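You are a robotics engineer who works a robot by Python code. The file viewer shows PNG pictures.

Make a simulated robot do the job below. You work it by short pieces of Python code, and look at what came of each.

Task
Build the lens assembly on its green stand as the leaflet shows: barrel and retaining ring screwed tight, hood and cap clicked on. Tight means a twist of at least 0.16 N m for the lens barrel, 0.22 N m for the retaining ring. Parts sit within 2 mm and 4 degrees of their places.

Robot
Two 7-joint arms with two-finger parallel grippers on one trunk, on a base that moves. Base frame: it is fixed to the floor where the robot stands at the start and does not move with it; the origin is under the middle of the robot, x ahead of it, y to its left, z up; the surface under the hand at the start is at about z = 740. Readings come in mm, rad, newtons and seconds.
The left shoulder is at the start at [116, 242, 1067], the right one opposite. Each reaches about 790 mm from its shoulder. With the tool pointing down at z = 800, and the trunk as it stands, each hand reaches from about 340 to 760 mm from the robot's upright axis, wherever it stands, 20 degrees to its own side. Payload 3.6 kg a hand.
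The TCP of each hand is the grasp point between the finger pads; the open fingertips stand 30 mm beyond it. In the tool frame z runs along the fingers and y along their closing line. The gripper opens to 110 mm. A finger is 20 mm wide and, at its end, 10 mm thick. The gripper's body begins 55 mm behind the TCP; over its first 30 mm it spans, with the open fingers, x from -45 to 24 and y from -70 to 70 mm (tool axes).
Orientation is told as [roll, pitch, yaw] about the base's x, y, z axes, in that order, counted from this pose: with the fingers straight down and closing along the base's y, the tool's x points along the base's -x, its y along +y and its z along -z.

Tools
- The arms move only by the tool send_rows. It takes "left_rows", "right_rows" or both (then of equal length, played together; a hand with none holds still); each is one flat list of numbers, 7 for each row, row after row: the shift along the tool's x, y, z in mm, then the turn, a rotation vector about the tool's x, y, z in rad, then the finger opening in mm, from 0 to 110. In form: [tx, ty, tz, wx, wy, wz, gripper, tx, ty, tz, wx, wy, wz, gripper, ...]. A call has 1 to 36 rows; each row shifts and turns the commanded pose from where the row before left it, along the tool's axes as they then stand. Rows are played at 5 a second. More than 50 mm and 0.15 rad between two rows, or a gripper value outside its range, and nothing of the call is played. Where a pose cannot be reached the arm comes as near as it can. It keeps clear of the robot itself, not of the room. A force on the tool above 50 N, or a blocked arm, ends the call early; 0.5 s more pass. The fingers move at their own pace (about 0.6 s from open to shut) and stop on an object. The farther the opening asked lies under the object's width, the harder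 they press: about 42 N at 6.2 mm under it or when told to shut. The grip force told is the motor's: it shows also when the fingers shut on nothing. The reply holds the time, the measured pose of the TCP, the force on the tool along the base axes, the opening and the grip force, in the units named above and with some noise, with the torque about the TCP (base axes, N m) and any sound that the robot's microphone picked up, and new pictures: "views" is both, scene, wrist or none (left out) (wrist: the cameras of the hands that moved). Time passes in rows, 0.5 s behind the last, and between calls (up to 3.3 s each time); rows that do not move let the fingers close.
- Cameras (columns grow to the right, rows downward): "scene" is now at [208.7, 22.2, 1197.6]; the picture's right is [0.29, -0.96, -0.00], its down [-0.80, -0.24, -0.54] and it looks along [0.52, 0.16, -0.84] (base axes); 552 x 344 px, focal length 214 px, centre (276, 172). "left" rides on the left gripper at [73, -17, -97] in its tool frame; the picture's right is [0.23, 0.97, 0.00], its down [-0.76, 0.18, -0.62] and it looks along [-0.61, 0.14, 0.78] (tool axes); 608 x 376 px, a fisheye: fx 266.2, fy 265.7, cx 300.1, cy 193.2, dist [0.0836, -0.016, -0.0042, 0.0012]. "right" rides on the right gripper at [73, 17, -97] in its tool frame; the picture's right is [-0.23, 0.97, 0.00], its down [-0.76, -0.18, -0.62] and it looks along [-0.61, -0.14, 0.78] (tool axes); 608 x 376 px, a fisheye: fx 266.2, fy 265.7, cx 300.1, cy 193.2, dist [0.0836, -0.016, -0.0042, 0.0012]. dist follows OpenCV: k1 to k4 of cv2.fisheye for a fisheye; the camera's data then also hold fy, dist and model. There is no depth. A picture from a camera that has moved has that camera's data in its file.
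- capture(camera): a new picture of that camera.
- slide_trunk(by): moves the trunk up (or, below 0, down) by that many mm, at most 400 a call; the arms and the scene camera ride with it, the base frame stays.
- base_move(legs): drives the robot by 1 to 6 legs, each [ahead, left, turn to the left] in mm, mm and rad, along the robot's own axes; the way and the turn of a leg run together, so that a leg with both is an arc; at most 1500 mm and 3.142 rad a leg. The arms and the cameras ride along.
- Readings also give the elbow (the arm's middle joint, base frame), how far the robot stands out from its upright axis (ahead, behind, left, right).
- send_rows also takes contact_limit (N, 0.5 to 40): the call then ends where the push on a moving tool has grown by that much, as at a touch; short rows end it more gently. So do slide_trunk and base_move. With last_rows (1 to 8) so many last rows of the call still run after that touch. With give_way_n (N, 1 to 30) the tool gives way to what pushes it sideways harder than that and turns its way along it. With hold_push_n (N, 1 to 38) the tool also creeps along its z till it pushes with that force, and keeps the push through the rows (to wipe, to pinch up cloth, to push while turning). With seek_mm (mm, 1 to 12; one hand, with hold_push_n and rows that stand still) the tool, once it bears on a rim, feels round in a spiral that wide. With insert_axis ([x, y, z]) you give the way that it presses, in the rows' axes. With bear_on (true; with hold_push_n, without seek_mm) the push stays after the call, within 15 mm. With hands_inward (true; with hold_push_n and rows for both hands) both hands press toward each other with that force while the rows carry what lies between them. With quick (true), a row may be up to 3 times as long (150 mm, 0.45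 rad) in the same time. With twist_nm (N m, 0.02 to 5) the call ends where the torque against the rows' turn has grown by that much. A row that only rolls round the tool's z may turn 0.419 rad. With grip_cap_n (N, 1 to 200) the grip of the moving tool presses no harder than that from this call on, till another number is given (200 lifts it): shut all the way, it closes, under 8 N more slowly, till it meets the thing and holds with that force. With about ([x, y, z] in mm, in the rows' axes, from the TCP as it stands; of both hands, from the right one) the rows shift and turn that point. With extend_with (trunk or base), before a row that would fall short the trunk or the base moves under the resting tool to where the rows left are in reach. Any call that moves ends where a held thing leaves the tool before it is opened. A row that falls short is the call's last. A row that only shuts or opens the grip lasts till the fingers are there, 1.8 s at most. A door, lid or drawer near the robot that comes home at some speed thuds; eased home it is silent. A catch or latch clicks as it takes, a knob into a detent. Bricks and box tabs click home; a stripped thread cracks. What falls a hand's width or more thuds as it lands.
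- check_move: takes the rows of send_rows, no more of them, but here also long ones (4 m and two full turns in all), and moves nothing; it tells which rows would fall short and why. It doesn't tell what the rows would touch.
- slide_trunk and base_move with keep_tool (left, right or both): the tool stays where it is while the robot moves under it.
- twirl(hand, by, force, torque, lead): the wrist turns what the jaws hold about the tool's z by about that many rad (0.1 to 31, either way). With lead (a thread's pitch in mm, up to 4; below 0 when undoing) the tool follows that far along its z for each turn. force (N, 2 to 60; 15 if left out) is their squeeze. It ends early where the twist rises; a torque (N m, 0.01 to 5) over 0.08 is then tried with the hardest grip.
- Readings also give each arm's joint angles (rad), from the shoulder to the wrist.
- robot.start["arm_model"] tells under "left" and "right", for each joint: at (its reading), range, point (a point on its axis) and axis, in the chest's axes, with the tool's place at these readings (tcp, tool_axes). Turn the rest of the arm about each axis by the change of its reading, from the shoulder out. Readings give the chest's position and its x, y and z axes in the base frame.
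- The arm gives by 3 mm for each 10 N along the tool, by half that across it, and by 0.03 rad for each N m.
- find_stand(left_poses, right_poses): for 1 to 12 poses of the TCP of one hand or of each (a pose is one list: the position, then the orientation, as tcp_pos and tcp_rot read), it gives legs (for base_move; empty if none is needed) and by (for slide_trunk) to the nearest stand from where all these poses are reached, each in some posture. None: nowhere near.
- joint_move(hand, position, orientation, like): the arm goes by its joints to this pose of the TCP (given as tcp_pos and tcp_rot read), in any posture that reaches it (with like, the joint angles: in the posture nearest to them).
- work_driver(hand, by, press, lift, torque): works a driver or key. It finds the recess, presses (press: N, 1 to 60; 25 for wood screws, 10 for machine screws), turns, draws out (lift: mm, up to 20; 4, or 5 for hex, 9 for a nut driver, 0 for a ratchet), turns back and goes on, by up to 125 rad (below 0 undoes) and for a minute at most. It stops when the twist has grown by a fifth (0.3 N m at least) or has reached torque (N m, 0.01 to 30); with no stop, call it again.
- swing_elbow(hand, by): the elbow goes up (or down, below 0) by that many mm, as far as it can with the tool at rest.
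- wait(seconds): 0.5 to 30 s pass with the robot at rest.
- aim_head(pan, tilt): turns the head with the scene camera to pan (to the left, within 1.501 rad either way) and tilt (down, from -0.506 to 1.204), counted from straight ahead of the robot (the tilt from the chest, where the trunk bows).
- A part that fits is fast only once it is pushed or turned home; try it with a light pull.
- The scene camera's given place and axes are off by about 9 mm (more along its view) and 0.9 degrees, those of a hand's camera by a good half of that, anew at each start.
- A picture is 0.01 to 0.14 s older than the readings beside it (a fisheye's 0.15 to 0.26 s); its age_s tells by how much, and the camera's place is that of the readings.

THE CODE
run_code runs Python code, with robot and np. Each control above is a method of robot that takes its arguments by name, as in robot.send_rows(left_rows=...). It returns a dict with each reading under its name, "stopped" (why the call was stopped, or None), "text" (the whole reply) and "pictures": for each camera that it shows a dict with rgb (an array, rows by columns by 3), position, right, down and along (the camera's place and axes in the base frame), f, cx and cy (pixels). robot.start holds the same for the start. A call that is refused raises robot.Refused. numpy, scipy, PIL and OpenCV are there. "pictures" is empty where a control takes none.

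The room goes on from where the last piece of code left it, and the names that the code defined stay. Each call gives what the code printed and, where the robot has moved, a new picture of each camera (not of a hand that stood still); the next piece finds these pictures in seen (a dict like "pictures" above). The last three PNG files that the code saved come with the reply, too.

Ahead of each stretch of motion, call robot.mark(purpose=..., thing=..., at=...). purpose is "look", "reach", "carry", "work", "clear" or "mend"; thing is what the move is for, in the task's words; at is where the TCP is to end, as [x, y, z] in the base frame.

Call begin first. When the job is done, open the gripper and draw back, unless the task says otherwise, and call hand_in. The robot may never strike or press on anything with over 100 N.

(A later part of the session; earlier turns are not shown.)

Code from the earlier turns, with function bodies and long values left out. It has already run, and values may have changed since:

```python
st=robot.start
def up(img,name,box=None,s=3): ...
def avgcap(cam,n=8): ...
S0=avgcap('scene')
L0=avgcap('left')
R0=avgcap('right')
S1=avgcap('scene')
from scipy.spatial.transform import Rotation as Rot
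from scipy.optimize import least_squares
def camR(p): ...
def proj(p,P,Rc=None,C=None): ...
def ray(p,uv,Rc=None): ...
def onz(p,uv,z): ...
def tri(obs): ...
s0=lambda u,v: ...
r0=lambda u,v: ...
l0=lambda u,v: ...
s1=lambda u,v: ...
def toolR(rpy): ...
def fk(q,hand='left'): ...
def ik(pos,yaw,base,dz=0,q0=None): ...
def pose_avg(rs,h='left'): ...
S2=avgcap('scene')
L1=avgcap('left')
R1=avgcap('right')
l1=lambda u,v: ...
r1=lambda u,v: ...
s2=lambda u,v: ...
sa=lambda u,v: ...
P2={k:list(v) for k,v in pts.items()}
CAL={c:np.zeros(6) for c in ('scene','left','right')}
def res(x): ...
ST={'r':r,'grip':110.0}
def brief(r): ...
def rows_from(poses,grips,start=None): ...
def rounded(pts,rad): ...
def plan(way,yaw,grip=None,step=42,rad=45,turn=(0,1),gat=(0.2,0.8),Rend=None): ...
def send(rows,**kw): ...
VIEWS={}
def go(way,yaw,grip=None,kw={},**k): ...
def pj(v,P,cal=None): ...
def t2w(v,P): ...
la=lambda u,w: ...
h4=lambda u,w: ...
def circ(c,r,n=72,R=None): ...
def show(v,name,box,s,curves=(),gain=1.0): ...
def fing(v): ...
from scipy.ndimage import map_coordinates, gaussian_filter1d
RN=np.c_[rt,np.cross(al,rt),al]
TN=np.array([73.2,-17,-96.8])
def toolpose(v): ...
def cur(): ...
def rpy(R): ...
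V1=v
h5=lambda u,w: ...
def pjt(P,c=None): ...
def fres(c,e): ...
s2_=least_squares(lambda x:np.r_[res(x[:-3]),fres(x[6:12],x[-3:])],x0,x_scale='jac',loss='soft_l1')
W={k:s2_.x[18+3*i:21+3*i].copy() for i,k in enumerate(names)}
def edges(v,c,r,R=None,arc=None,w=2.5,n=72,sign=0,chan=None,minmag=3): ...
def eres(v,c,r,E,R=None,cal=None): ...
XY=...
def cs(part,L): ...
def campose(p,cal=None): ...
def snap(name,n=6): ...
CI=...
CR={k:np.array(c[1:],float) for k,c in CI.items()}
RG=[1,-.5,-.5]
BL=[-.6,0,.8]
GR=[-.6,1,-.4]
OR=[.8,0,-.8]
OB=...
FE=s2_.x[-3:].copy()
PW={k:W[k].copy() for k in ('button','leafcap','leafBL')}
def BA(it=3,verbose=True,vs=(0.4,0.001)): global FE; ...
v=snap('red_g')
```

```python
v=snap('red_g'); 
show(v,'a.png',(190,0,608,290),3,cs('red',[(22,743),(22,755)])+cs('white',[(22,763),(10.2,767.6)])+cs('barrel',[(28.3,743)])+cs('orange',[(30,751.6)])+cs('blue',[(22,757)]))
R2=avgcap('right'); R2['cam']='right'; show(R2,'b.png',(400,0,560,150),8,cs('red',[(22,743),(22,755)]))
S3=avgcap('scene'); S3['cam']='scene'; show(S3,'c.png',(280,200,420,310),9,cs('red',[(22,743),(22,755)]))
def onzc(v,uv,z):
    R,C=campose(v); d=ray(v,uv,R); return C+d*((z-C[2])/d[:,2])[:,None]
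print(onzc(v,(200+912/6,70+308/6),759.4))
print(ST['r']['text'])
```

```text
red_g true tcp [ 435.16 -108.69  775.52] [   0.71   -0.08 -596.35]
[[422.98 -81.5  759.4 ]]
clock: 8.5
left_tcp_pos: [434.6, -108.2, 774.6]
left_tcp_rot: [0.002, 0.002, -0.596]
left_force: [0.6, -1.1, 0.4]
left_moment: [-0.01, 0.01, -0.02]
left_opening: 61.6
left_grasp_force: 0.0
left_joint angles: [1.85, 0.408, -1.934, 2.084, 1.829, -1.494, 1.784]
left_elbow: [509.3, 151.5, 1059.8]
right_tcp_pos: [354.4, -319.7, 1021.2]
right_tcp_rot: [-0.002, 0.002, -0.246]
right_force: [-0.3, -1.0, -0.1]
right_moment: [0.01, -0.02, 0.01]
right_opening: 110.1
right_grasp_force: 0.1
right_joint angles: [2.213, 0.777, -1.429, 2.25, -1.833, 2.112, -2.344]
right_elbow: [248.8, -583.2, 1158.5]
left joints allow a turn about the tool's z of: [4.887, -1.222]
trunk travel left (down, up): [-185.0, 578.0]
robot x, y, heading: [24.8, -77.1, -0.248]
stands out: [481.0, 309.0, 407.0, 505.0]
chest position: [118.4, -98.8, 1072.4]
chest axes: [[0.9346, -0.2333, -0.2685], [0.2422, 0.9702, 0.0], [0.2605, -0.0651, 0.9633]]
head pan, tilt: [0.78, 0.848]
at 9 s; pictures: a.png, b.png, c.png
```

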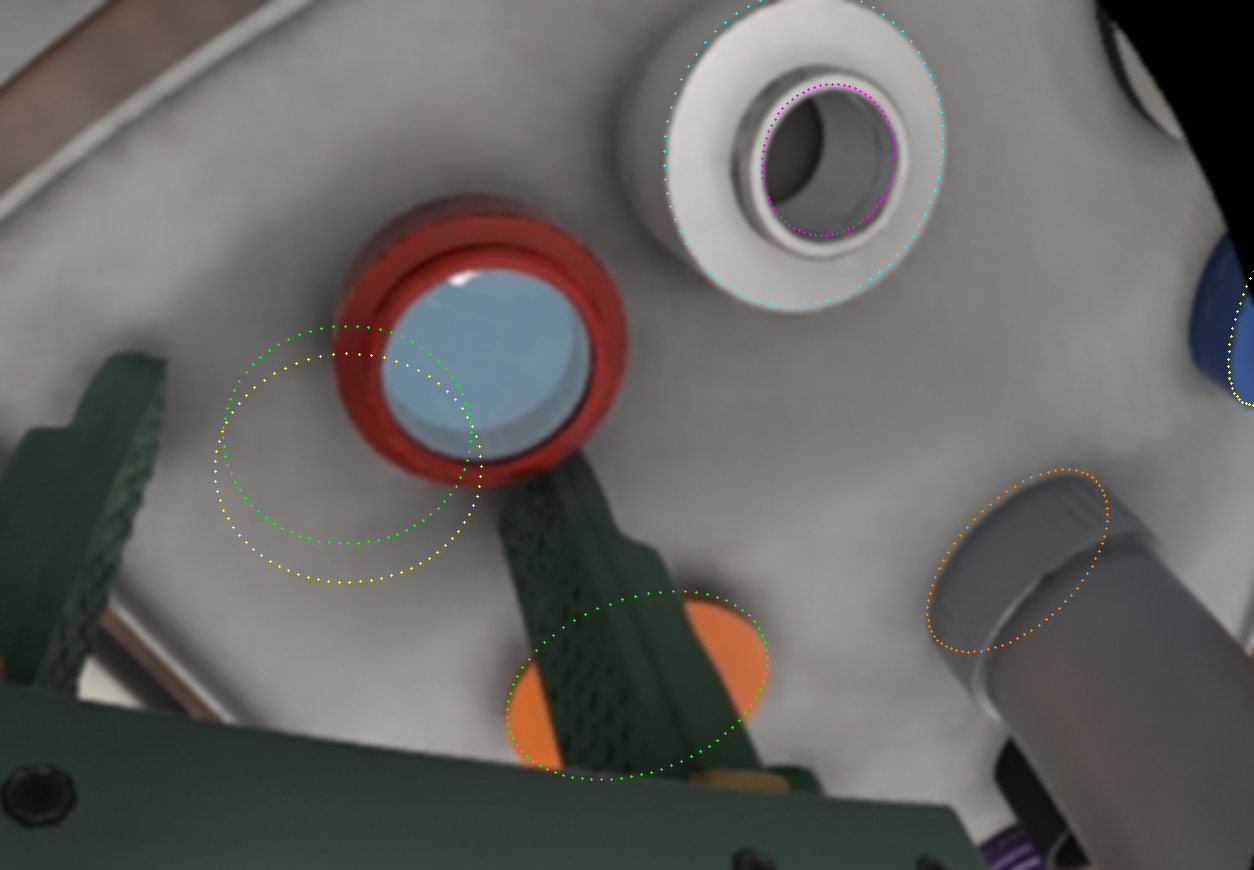

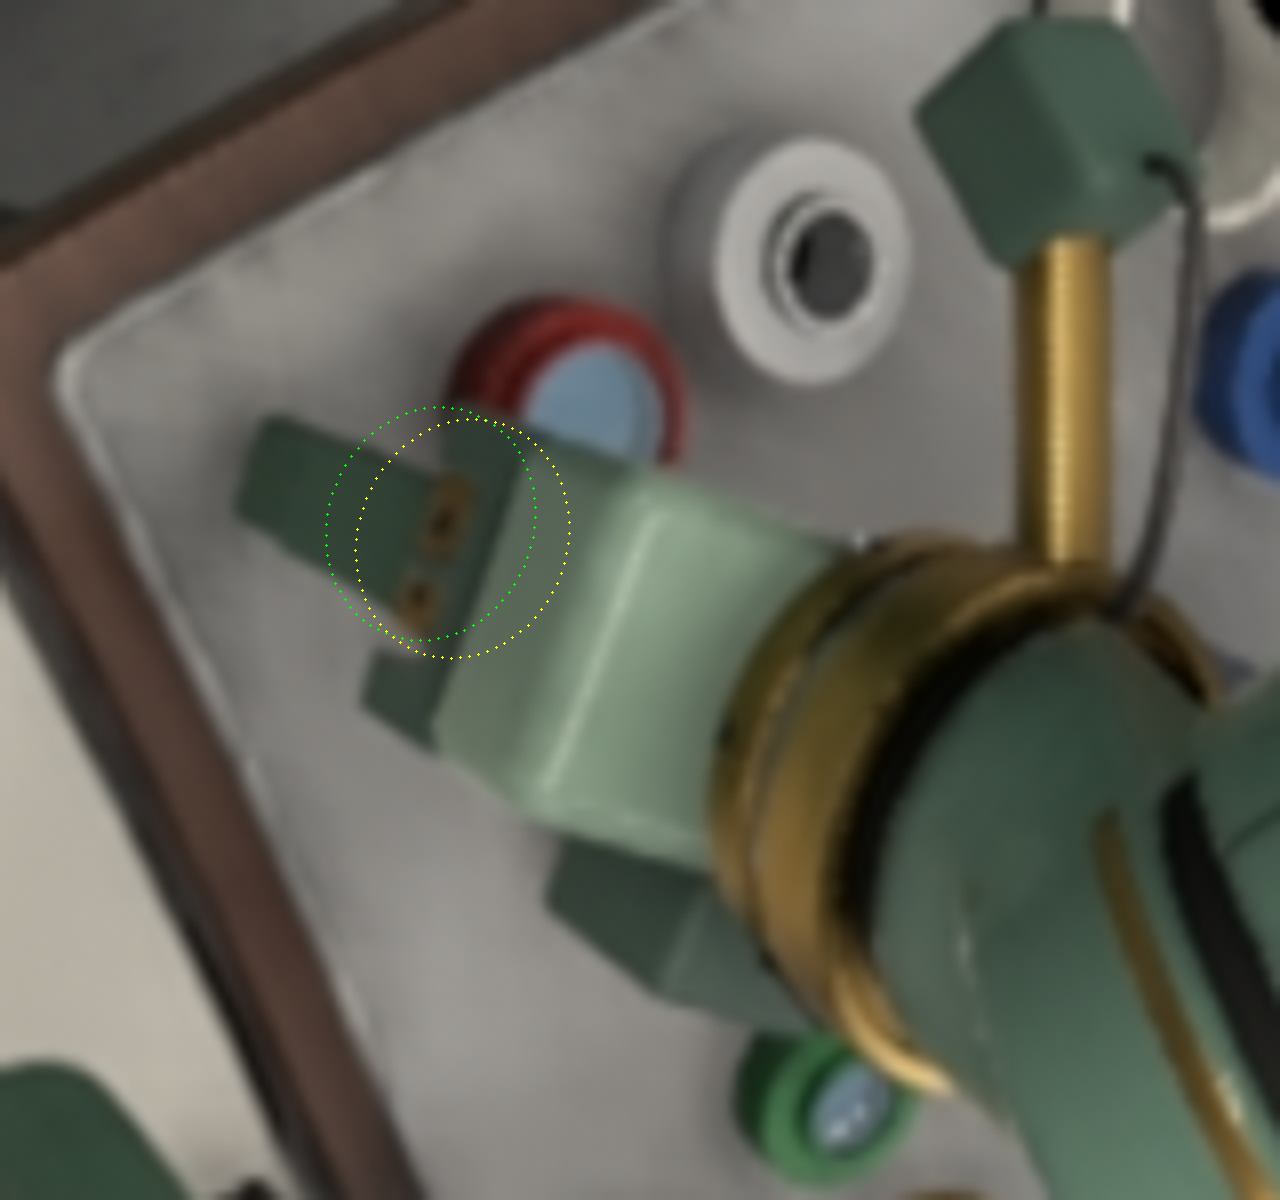

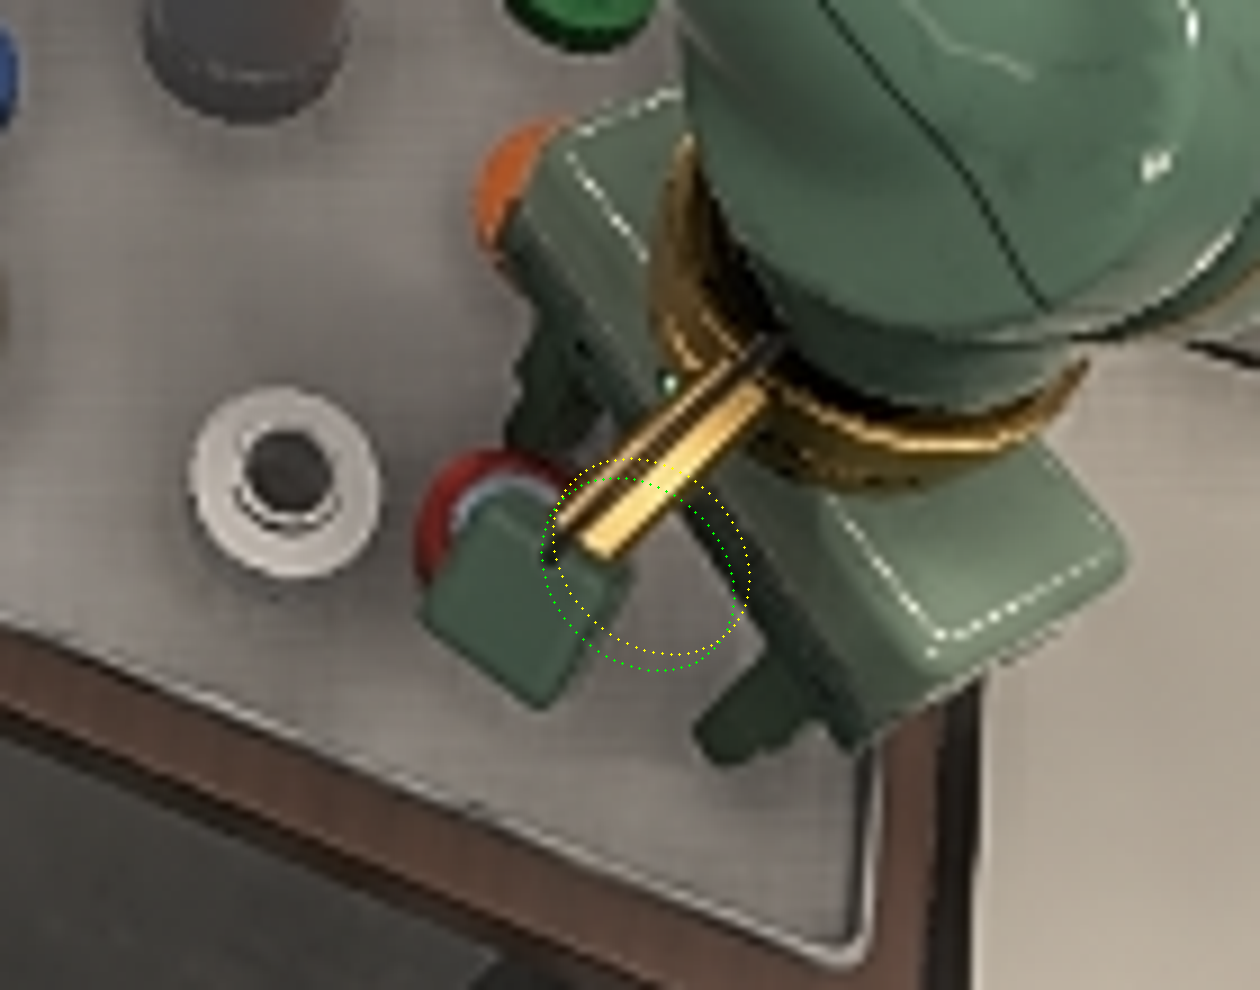

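```python
XY['red2']=np.array([423,-81.5]); CI['red2_o']=['red2',22,755]; CI['red2_i']=['red2',15.3,759.4]
for k in ('red2_o','red2_i'): CR[k]=np.array(CI[k][1:],float)
OB+=[('red_g','white_o',dict(sign=-1)),('red_g','white_i',dict(sign=1,w=1.8)),('red_g','barrel_b',dict(sign=1,arc=(-70,70))),('red_g','orange_o',dict(sign=-1,chan=OR,minmag=12)),('red_g','red2_o',dict(sign=-1,chan=RG,w=2.5,arc=(-130,130))),('red_g','red2_i',dict(sign=1,chan=RG))]
BA(verbose=False)
show(v,'a.png',(280,0,520,180),6,cs('red2',[(22,743),(22,755),(15.3,759.4)])+cs('white',[(22,763),(10.2,767.6)]))
```

```text
left [-1.13  3.32  8.2 ] [-1.73 -6.88  3.02] [0.26 0.45 0.88]
FE [ 1.21 -0.41 -0.04]
barrel [522.27  36.78] [0.61 0.37] {'barrel_b': [28.5, 744.0], 'barrel_i': [21.9, 847.8]}
blue [461.71 100.74] [0.65 0.47] {'blue_b': [22.0, 744.3], 'blue_o': [21.8, 757.4]}
green [585.89 -38.89] [1.43 1.58] {'green_o': [22.1, 757.0]}
hood [391.12  73.74] [0.59 0.55] {'hood_i': [26.2, 767.3], 'hood_o': [30.0, 767.8]}
mount [484.4  310.72] [0.9  0.62] {'mount_f': [30.9, 766.9], 'mount_i': [14.2, 782.2]}
orange [513.36 -68.57] [0.68 0.38] {'orange_o': [29.9, 752.5]}
red [ 436.81 -108.51] [1.31 0.58] {'red_i': [15.3, 759.5], 'red_o': [22.3, 754.7]}
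red2 [423.31 -81.42] [1.66 0.38] {'red2_i': [15.6, 759.7], 'red2_o': [22.5, 755.1]}
white [405.23 -29.89] [0.52 0.39] {'white_i': [10.3, 768.5], 'white_o': [21.7, 763.8]}
at 9 s; pictures: a.png
```

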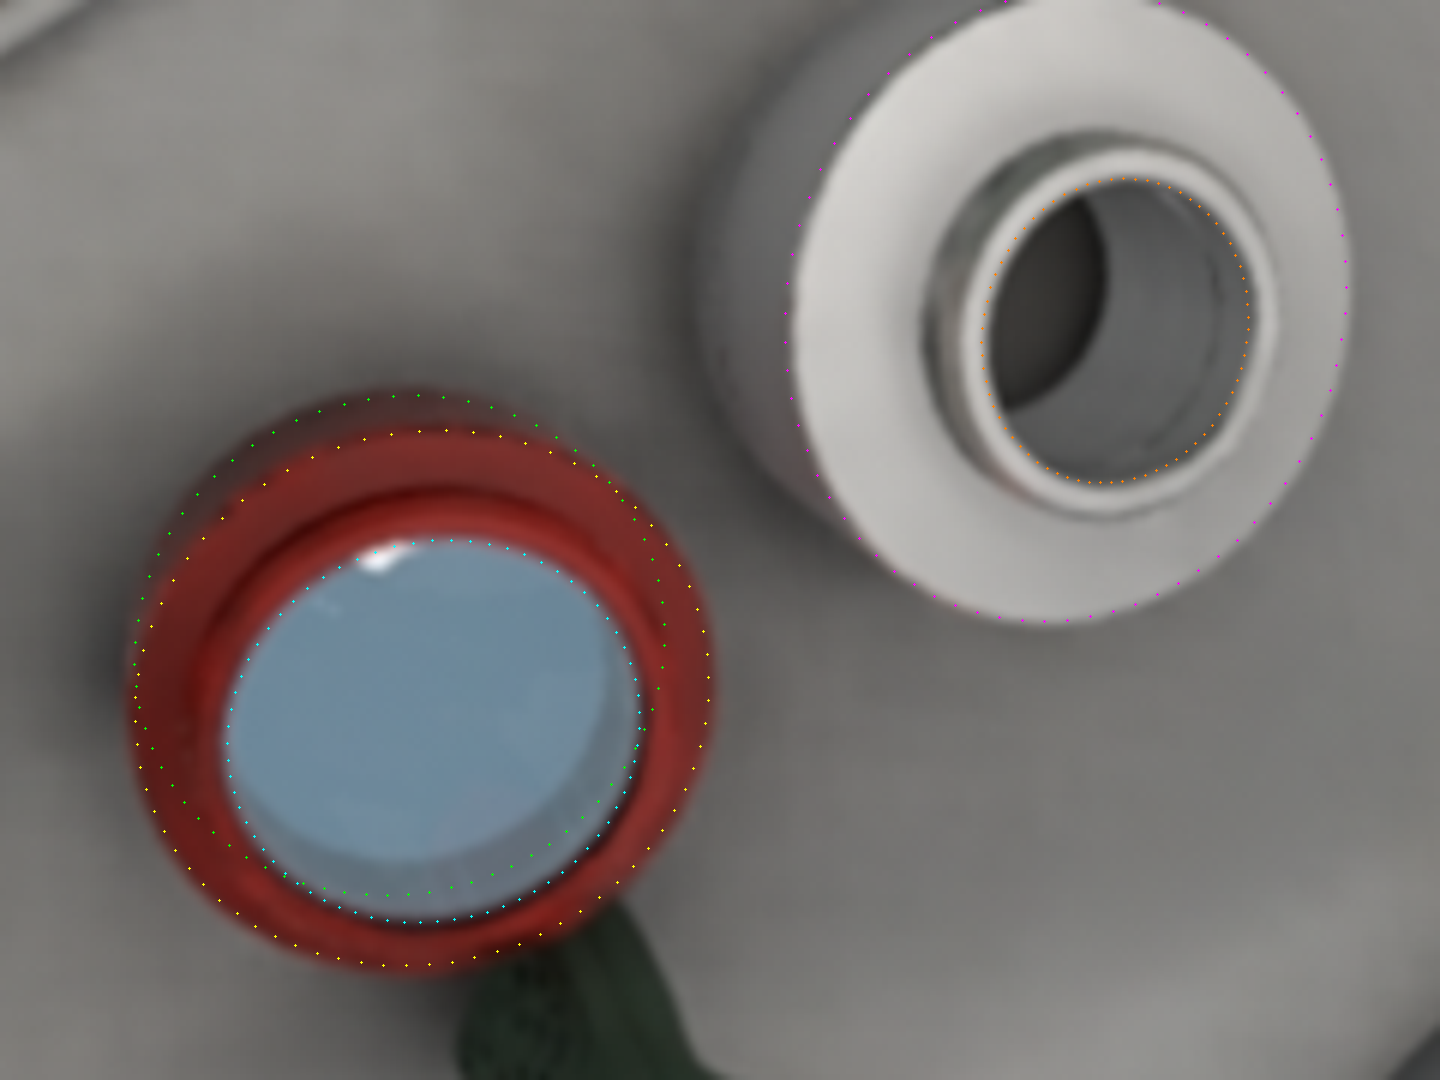

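```python
robot.mark(purpose='mend',thing='red lens',at=[423,-81.4,776])
p,R=cur()
go([p+R@[2,13,-1.5],[423.0,-81.4,776]],-0.6,step=9,rad=12)
v=snap('red_g2'); show(v,'a.png',(200,0,520,240),4,cs('red2',[(22,744),(22.3,755.1),(15.6,759.7)])+cs('white',[(21.7,763.8),(10.3,768.5)]))
```

```text
clock=10.2 | stopped=None | tcp_pos=[423.7, -81.0, 775.9] | tcp_rot=[0.001, 0.001, -0.604] | force=[0.6, 0.1, 0.5] | moment=[-0.01, 0.0, 0.03] | opening=61.6 | grasp_force=0.0 | joint angles=[1.861, 0.487, -1.96, 2.194, 1.789, -1.492, 1.81] | elbow=[508.0, 178.9, 1061.4] | chest position=[118.4, -98.8, 1072.4]
   >> left joints allow a turn about the tool's z of: [4.887, -1.222]
red_g2 true tcp [421.96 -79.79 776.55] [   1.32   -0.32 -605.34]
at 10 s; pictures: scene, left, a.png
```

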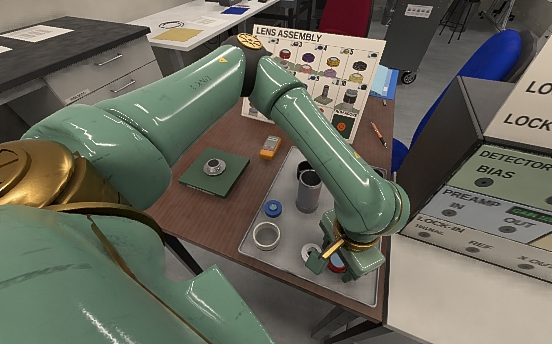

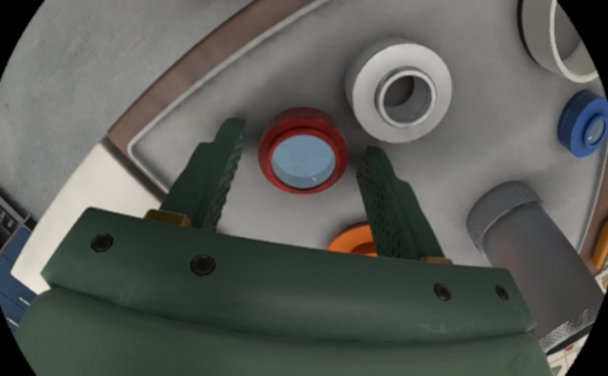

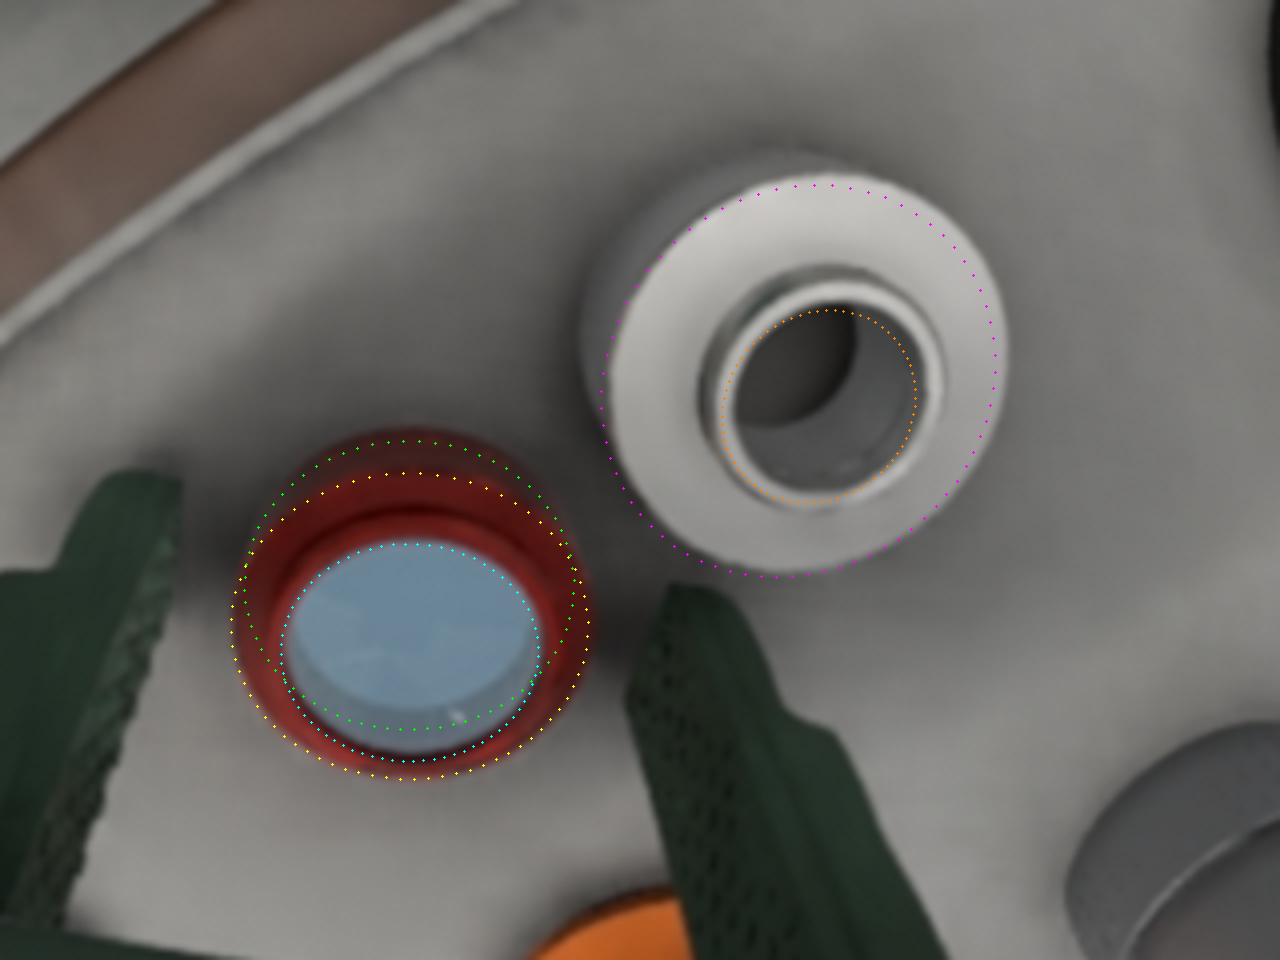

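```python
def blend(v):
    if v.get('blended'): return
    p,R=toolpose(v); v['camtcp']=p; pr,er=v['read']; Rr=toolR(er)
    Rm=R@Rot.from_rotvec(Rot.from_matrix(R.T@Rr).as_rotvec()*.5).as_matrix(); pm=(p+np.array(pr))/2
    Rc=Rm@RN; v['right'],v['down'],v['along']=Rc.T; v['position']=pm+Rm@TN; v['tcp']=(pm,Rm); v['blended']=True
L0['read']=(st['left_tcp_pos'],st['left_tcp_rot']); L1['read']=([549.4,82.3,1085.4],[-.001,-.001,-.243]); V1['read']=([437.0,-108.3,843.5],[.002,.002,-.598])
for k,vv in VIEWS.items():
    if vv['cam']=='left': blend(vv)
def cur():
    v=dict(robot.capture(camera='left')['pictures']['left']); v['read']=(ST['r']['left_tcp_pos'],ST['r']['left_tcp_rot']); blend(v); return v['tcp']
def snap(name,n=6):
    v=avgcap('left',n); v['cam']='left'; v['open']=ST['r']['left_opening']; v['name']=name; v['read']=(ST['r']['left_tcp_pos'],ST['r']['left_tcp_rot']); blend(v); VIEWS[name]=v
    print(name,'tcp',v['tcp'][0],rpy(v['tcp'][1])*1000); return v
OB+=[('red_g2','white_o',dict(sign=-1,w=4)),('red_g2','barrel_b',dict(sign=1,arc=(-70,70))),('red_g2','blue_o',dict(sign=-1,chan=BL,arc=(-110,110))),('red_g2','blue_b',dict(sign=1,arc=(-70,70))),('red_g2','red2_o',dict(sign=-1,chan=RG,w=3,arc=(-130,130))),('red_g2','red2_i',dict(sign=1,chan=RG,w=3))]
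BA(verbose=False,vs=(0.7,0.001))
for k in ('red_h','red_g','red_g2'): print(k,VIEWS[k]['tcp'][0]+CAL['v_'+k][:3],VIEWS[k]['camtcp'],VIEWS[k]['read'][0],CAL['v_'+k][3:]*1000)
robot.mark(purpose='reach',thing='red lens',at=[423,-81.4,776])
send([0,0,0,0,0,0,30],grip_cap_n=25)
v=snap('red_c')
```

```text
left [-1.21  3.32  8.59] [-1.25 -6.55  4.15] [0.29 0.45 0.89]
FE [ 1.09 -0.43 -0.04]
barrel [522.78  36.75] [0.67 0.45] {'barrel_b': [28.6, 743.7], 'barrel_i': [21.9, 847.6]}
blue [462.19 100.95] [0.68 0.54] {'blue_b': [21.9, 743.9], 'blue_o': [21.8, 757.1]}
green [586.29 -39.  ] [1.45 1.6 ] {'green_o': [22.1, 757.0]}
hood [391.55  73.92] [0.63 0.6 ] {'hood_i': [26.3, 767.0], 'hood_o': [30.1, 767.6]}
mount [485.13 310.88] [0.94 0.77] {'mount_f': [30.9, 767.0], 'mount_i': [14.2, 782.2]}
orange [513.71 -68.61] [0.72 0.46] {'orange_o': [29.9, 752.1]}
red [ 437.   -108.54] [1.33 0.64] {'red_i': [15.3, 759.5], 'red_o': [22.2, 754.7]}
red2 [422.75 -81.44] [0.67 0.42] {'red2_i': [15.3, 761.0], 'red2_o': [22.1, 756.5]}
white [405.6  -29.84] [0.57 0.43] {'white_i': [10.3, 768.0], 'white_o': [21.8, 763.4]}
red_h [ 437.13 -108.22  844.04] [ 436.64 -108.05  843.52] [437.0, -108.3, 843.5] [ 0.11 -0.4   0.42]
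red_g [ 435.04 -108.35  774.73] [ 435.16 -108.69  775.52] [434.6, -108.2, 774.6] [-0.04 -0.03 -0.01]
red_g2 [422.91 -80.84 775.9 ] [421.96 -79.79 776.55] [423.7, -81.0, 775.9] [-0.13 -0.04 -0.41]
clock=11.1 | stopped=None | tcp_pos=[424.0, -81.1, 776.0] | tcp_rot=[0.001, 0.003, -0.604] | force=[0.5, 0.1, -1.2] | moment=[0.01, 0.0, 0.02] | opening=43.0 | grasp_force=21.8 | joint angles=[1.861, 0.487, -1.958, 2.192, 1.792, -1.492, 1.808] | elbow=[508.0, 178.9, 1061.4] | chest position=[118.4, -98.8, 1072.4]
   >> left_mean force: [0.11, 0.08, 0.27]
   >> right_mean force: [-0.1, 0.05, -0.2]
   >> left joints allow a turn about the tool's z of: [4.887, -1.222]
red_c tcp [423.14 -80.49 776.29] [   1.01    2.43 -604.57]
at 11 s; pictures: scene, left
```

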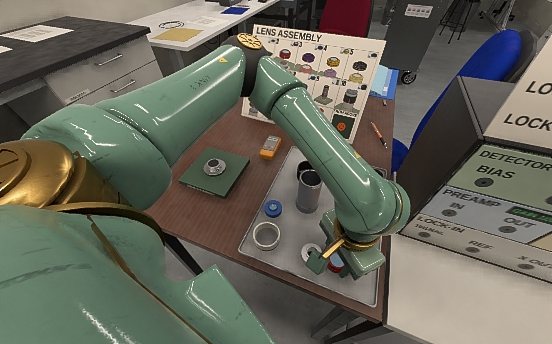

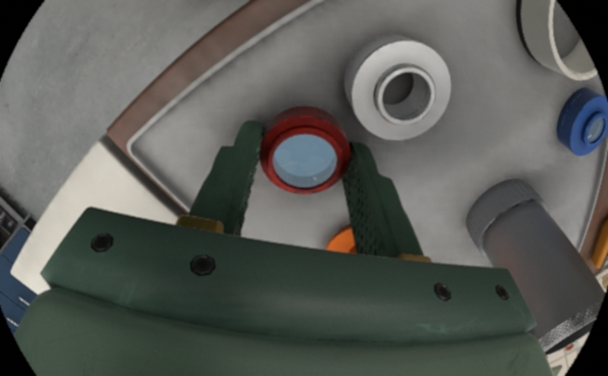

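```python
robot.mark(purpose='carry',thing='red lens',at=[485,311,885])
p,R=cur()
go([[p[0],p[1],905],[485,311,905],[485,311,885]],-0.6,rad=[70,40])
v=snap('m1')
show(v,'a.png',(220,30,400,210),7,cs('mount',[(30.9,767),(14.2,782.2)]))
```

```text
clock=14.6 | stopped=None | tcp_pos=[484.3, 311.0, 884.5] | tcp_rot=[-0.002, 0.001, -0.597] | force=[0.4, 1.1, -0.2] | moment=[0.02, 0.01, -0.02] | opening=42.9 | grasp_force=22.5 | joint angles=[2.3, 1.827, -1.92, 2.138, 2.255, -2.117, 0.7] | elbow=[228.2, 440.6, 1034.2] | chest position=[118.5, -98.6, 1072.3]
   >> left joints allow a turn about the tool's z of: [4.014, -2.443]
m1 tcp [483.92 310.99 884.56] [  -1.38   -0.41 -598.18]
at 15 s; pictures: scene, left, a.png
```

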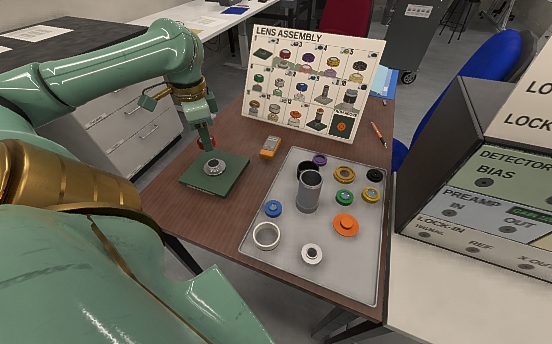

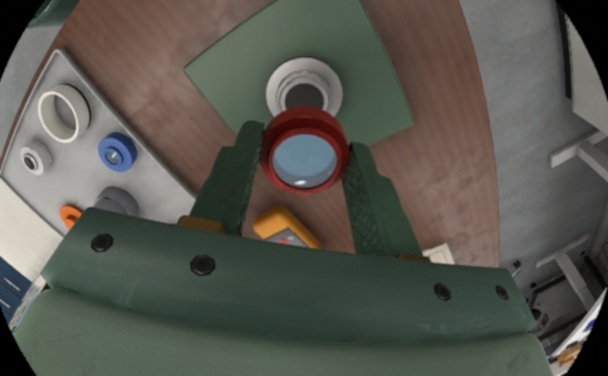

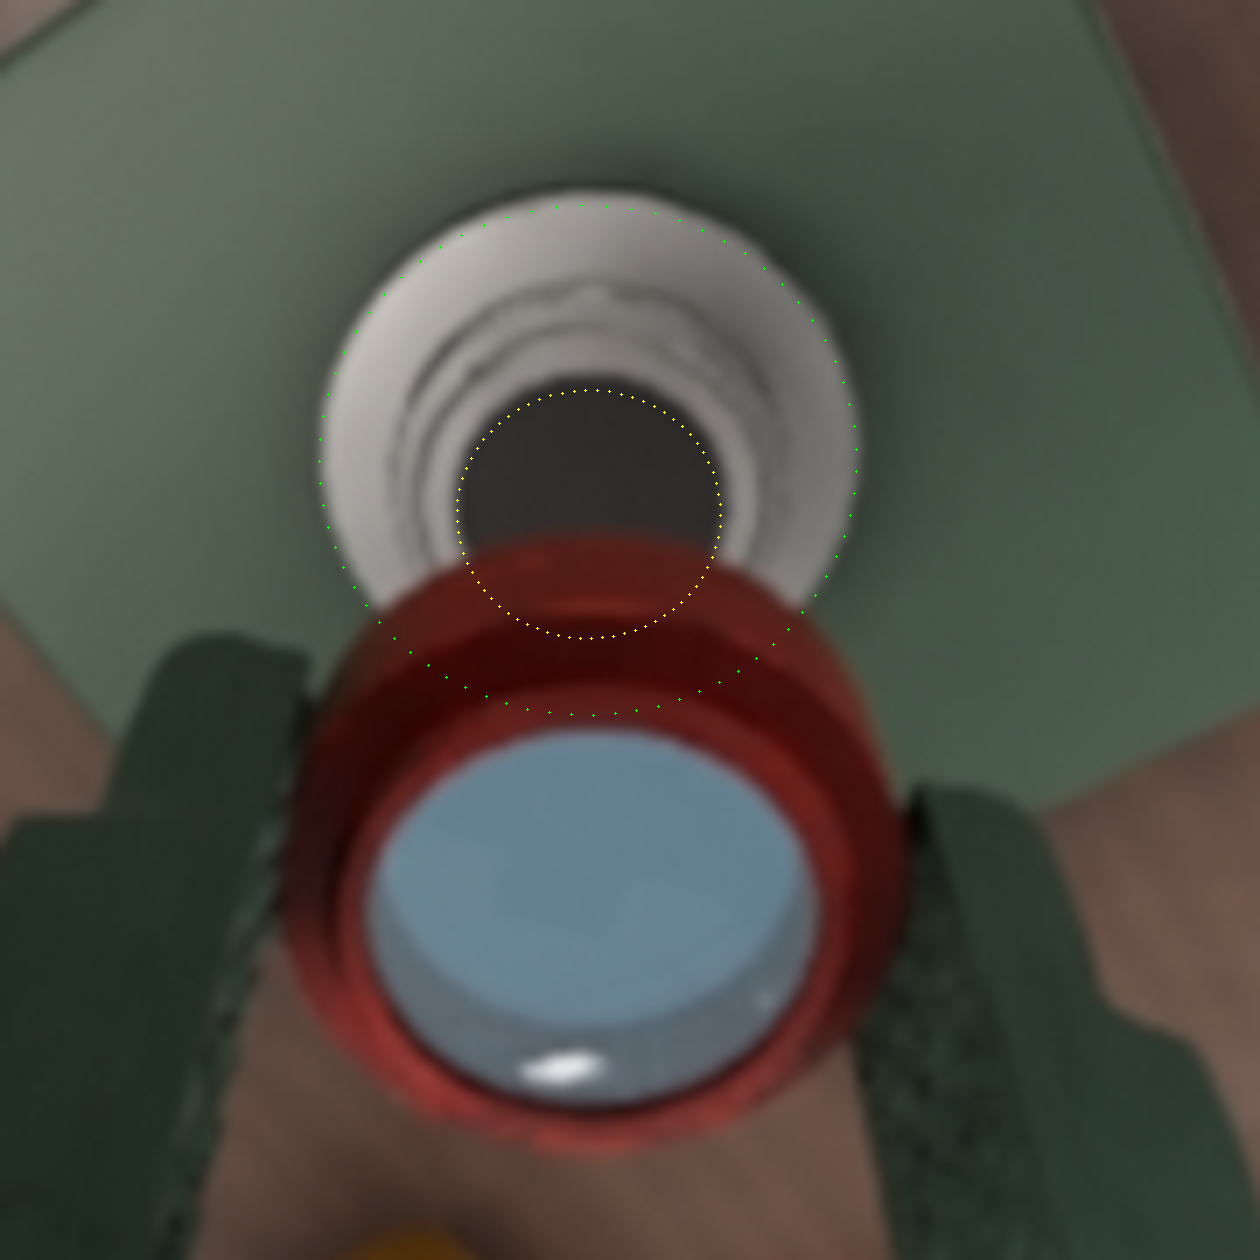

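```python
OB+=[('m1','mount_f',dict(sign=-1,w=3.5,arc=(-115,115))),('m1','mount_i',dict(sign=1,w=3.5,arc=(-100,100))),('m1','hood_o',dict(sign=-1,w=2)),('m1','blue_o',dict(sign=-1,chan=BL)),('m1','white_o',dict(sign=-1))]
BA(verbose=False,vs=(0.6,0.001)); print(CAL['v_m1'][:3],CAL['v_m1'][3:]*1000)
def tpose(v):
    """tool pose of a view, with its fitted correction"""
    d=CAL.get('v_'+v['name'],np.zeros(6)); p,R=v['tcp']; C=campose(v)[1]
    R2=Rot.from_rotvec(d[3:]).as_matrix()@R
    return C-R2@(TN+RN@CAL['left'][:3]),R2
def fit_tool(v,circs,c0,zsig=1.0,draw=None,box=(220,30,400,210),gain=1.3,tilt=False):
    """circs: (r, dz along tool z, edge kw). fits the centre in the tool frame"""
    p,R=tpose(v); x=np.r_[np.array(c0,float),0,0]
    def geo(x,dz):
        Rt=R@Rot.from_rotvec([x[3],x[4],0]).as_matrix(); return p+R@x[:3]+Rt@[0,0,dz],Rt
    for it in range(4):
        E=[edges(v,geo(x,dz)[0],r,geo(x,dz)[1],**kw) for r,dz,kw in circs]
        f=lambda x:np.r_[np.concatenate([eres(v,geo(x,dz)[0],r,e,geo(x,dz)[1]) for (r,dz,kw),e in zip(circs,E)]),(x[2]-c0[2])/zsig,x[3:]/(0.2 if tilt else 1e-4)]
        s=least_squares(f,x,loss='soft_l1',f_scale=.5); x=s.x
    print('tool-frame centre',x[:3],'tilt deg',np.degrees(x[3:]),[(len(e[0]),round(float(np.median(eres(v,geo(x,dz)[0],r,e,geo(x,dz)[1]))),2),round(float(np.std(eres(v,geo(x,dz)[0],r,e,geo(x,dz)[1]))),2)) for (r,dz,kw),e in zip(circs,E) if len(e[0])])
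    cv=[circ(geo(x,dz)[0],r,72,geo(x,dz)[1]) for r,dz,kw in circs]
    if draw: show(v,draw,box,max(2,1100//(box[2]-box[0])),cv,gain)
    return x[:3],cv
for zs in (0.01,3):
  h,cv=fit_tool(v,[(22,0,dict(sign=-1,chan=RG,arc=(-65,65))),(15.3,-17,dict(sign=1,chan=RG))],[0,0,32.2],zs,'a.png')
p,R=tpose(v); print(p,'mount in tool',R.T@(np.r_[XY['mount'],CR['mount_i'][1]]-p))
```

```text
left [-1.29  3.4   8.63] [-0.8  -5.8   3.24] [0.23 0.44 0.87]
FE [ 1.08 -0.45 -0.08]
barrel [522.61  36.93] [0.57 0.37] {'barrel_b': [28.6, 743.5], 'barrel_i': [21.9, 847.4]}
blue [461.81 100.96] [0.54 0.4 ] {'blue_b': [21.9, 743.8], 'blue_o': [21.8, 757.1]}
green [586.15 -38.67] [1.41 1.56] {'green_o': [22.0, 757.0]}
hood [391.28  73.94] [0.53 0.42] {'hood_i': [26.3, 766.8], 'hood_o': [30.0, 767.4]}
mount [484.55 311.27] [0.68 0.48] {'mount_f': [30.8, 766.8], 'mount_i': [14.4, 781.7]}
orange [513.65 -68.48] [0.65 0.4 ] {'orange_o': [29.9, 752.0]}
red [ 436.89 -108.49] [1.31 0.6 ] {'red_i': [15.3, 759.5], 'red_o': [22.2, 754.7]}
red2 [422.66 -81.43] [0.62 0.38] {'red2_i': [15.3, 760.9], 'red2_o': [22.1, 756.3]}
white [405.44 -29.84] [0.51 0.37] {'white_i': [10.3, 767.9], 'white_o': [21.8, 763.3]}
[ 0.49 -0.3   0.25] [-0.22 -0.25  0.04]
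tool-frame centre [ 0.16 -0.06 32.2 ] tilt deg [0. 0.] [(25, -0.1, 0.27), (72, 0.2, 0.19)]
tool-frame centre [ 0.07 -0.03 32.39] tilt deg [0. 0.] [(25, -0.2, 0.26), (72, 0.11, 0.19)]
[484.43 310.68 884.83] mount in tool [  0.32   0.7  103.11]
at 15 s; pictures: a.png
```

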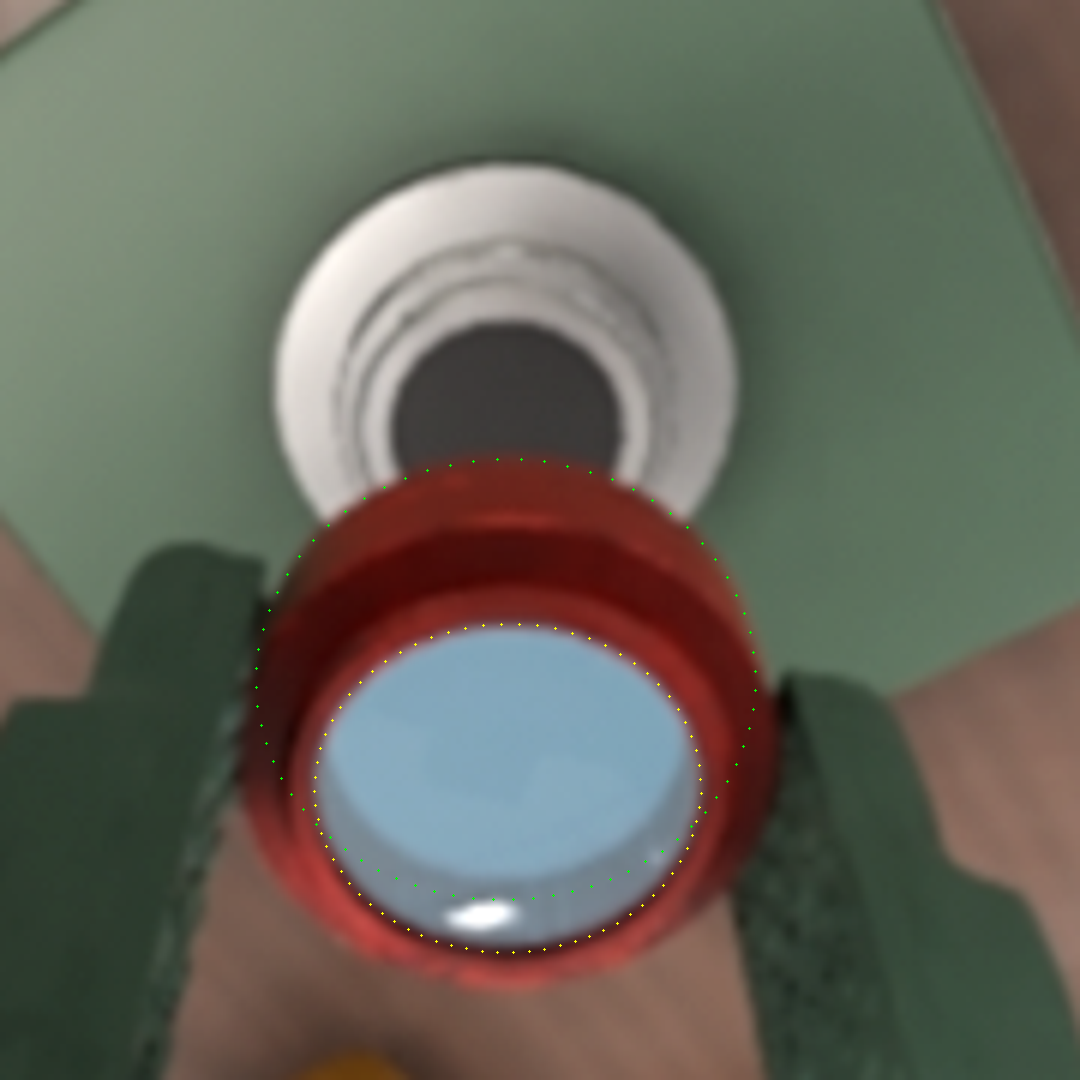

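```python
def line(d,n,g=None,rv=(0,0,0)):
    t=np.arange(n)+.5; w=np.minimum(1,np.minimum(t,n-t)/2.0); w/=w.sum(); g=ST['grip'] if g is None else g
    out=[]
    for a in w: out+=list(np.array(d,float)*a)+list(np.array(rv,float)*a)+[g]
    return out
robot.mark(purpose='carry',thing='red lens',at=[484.6,311.3,809])
send(line([0.2,0.7,66],5))
v=snap('m1b')
p,R=tpose(v); c0=R.T@(np.r_[XY['mount'],766.8]-p); print(c0)
fit_tool(v,[(30.8,0,dict(sign=-1,w=3,arc=(-70,70)))],c0,0.7,'a.png');
```

```text
clock=16.0 | stopped=None | tcp_pos=[482.9, 312.0, 818.6] | tcp_rot=[-0.002, 0.001, -0.597] | force=[0.4, 0.2, -0.8] | moment=[0.0, 0.02, -0.02] | opening=42.9 | grasp_force=22.0 | joint angles=[2.302, 1.838, -2.143, 2.121, 1.99, -1.847, 0.55] | elbow=[225.2, 438.6, 1027.8] | chest position=[118.3, -98.6, 1072.4]
   >> left joints allow a turn about the tool's z of: [3.665, -2.443]
m1b tcp [483.25 311.61 819.33] [  -1.88    0.52 -598.81]
[-1.29  0.55 52.53]
tool-frame centre [-1.09  0.74 52.68] tilt deg [-0. -0.] [(28, 0.09, 0.25)]
at 16 s; pictures: scene, left, a.png
```

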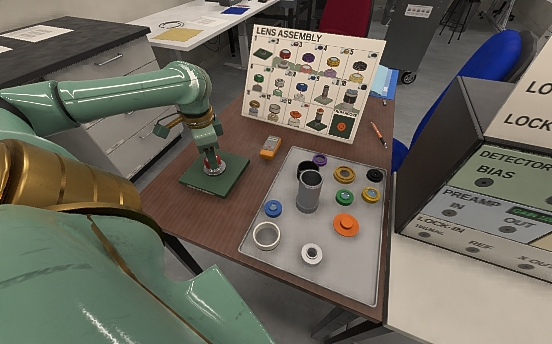

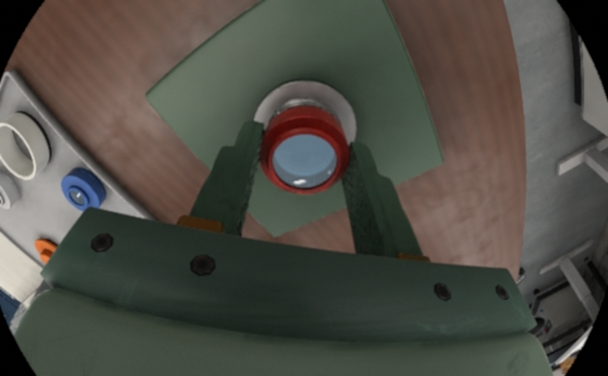

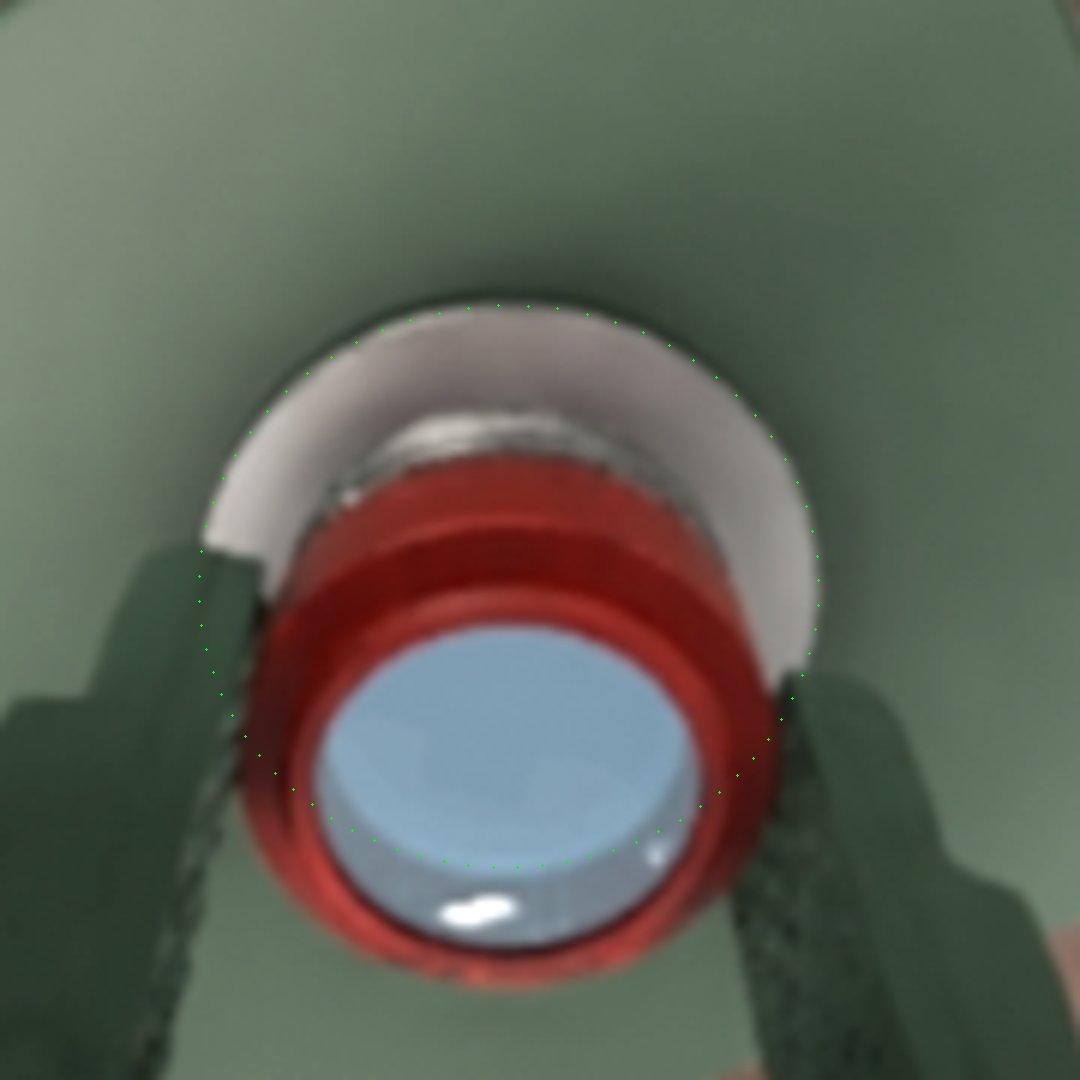

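```python
g=ST['grip']
send([-1.15,0.7,2,0,0,0,g]+[0,0,1.5,0,0,0,g]*8,contact_limit=5)
v=snap('m1c')
p,R=tpose(v); c0=R.T@(np.r_[XY['mount'],766.8]-p); print(c0)
fit_tool(v,[(30.8,0,dict(sign=-1,w=3,arc=(-55,55)))],c0,0.7);
REDC=[(22,0,dict(sign=-1,chan=RG,arc=(-65,65))),(15.3,-17,dict(sign=1,chan=RG))]
fit_tool(v,REDC,[0,0,32.3],1,'a.png');
```

```text
clock=18.1 | stopped=stopped in row 8 (left hand): the force on the tool changed by as much as was asked; the commanded pose now lies on the row's line, as far along as the tool got | tcp_pos=[486.2, 311.1, 809.8] | tcp_rot=[-0.001, 0.002, -0.6] | force=[-2.2, -0.8, 2.1] | moment=[0.0, 0.02, -0.01] | opening=42.9 | grasp_force=21.5 | joint angles=[2.292, 1.824, -2.169, 2.105, 1.957, -1.799, 0.529] | elbow=[229.4, 440.0, 1030.1] | chest position=[118.0, -98.8, 1072.4]
   >> left joints allow a turn about the tool's z of: [3.665, -2.443]
   >> stopped in row 8 (left hand): the force on the tool changed by as much as was asked; the commanded pose now lies on the row's line, as far along as the tool got
m1c tcp [485.79 311.06 810.54] [  -0.6     1.17 -599.83]
[ 1.09 -0.5  43.74]
tool-frame centre [ 0.81 -0.36 43.88] tilt deg [-0. -0.] [(22, 0.05, 0.34)]
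tool-frame centre [ 0.08 -0.07 32.29] tilt deg [0. 0.] [(26, -0.2, 0.25), (72, 0.1, 0.19)]
at 18 s; pictures: scene, left, a.png
```

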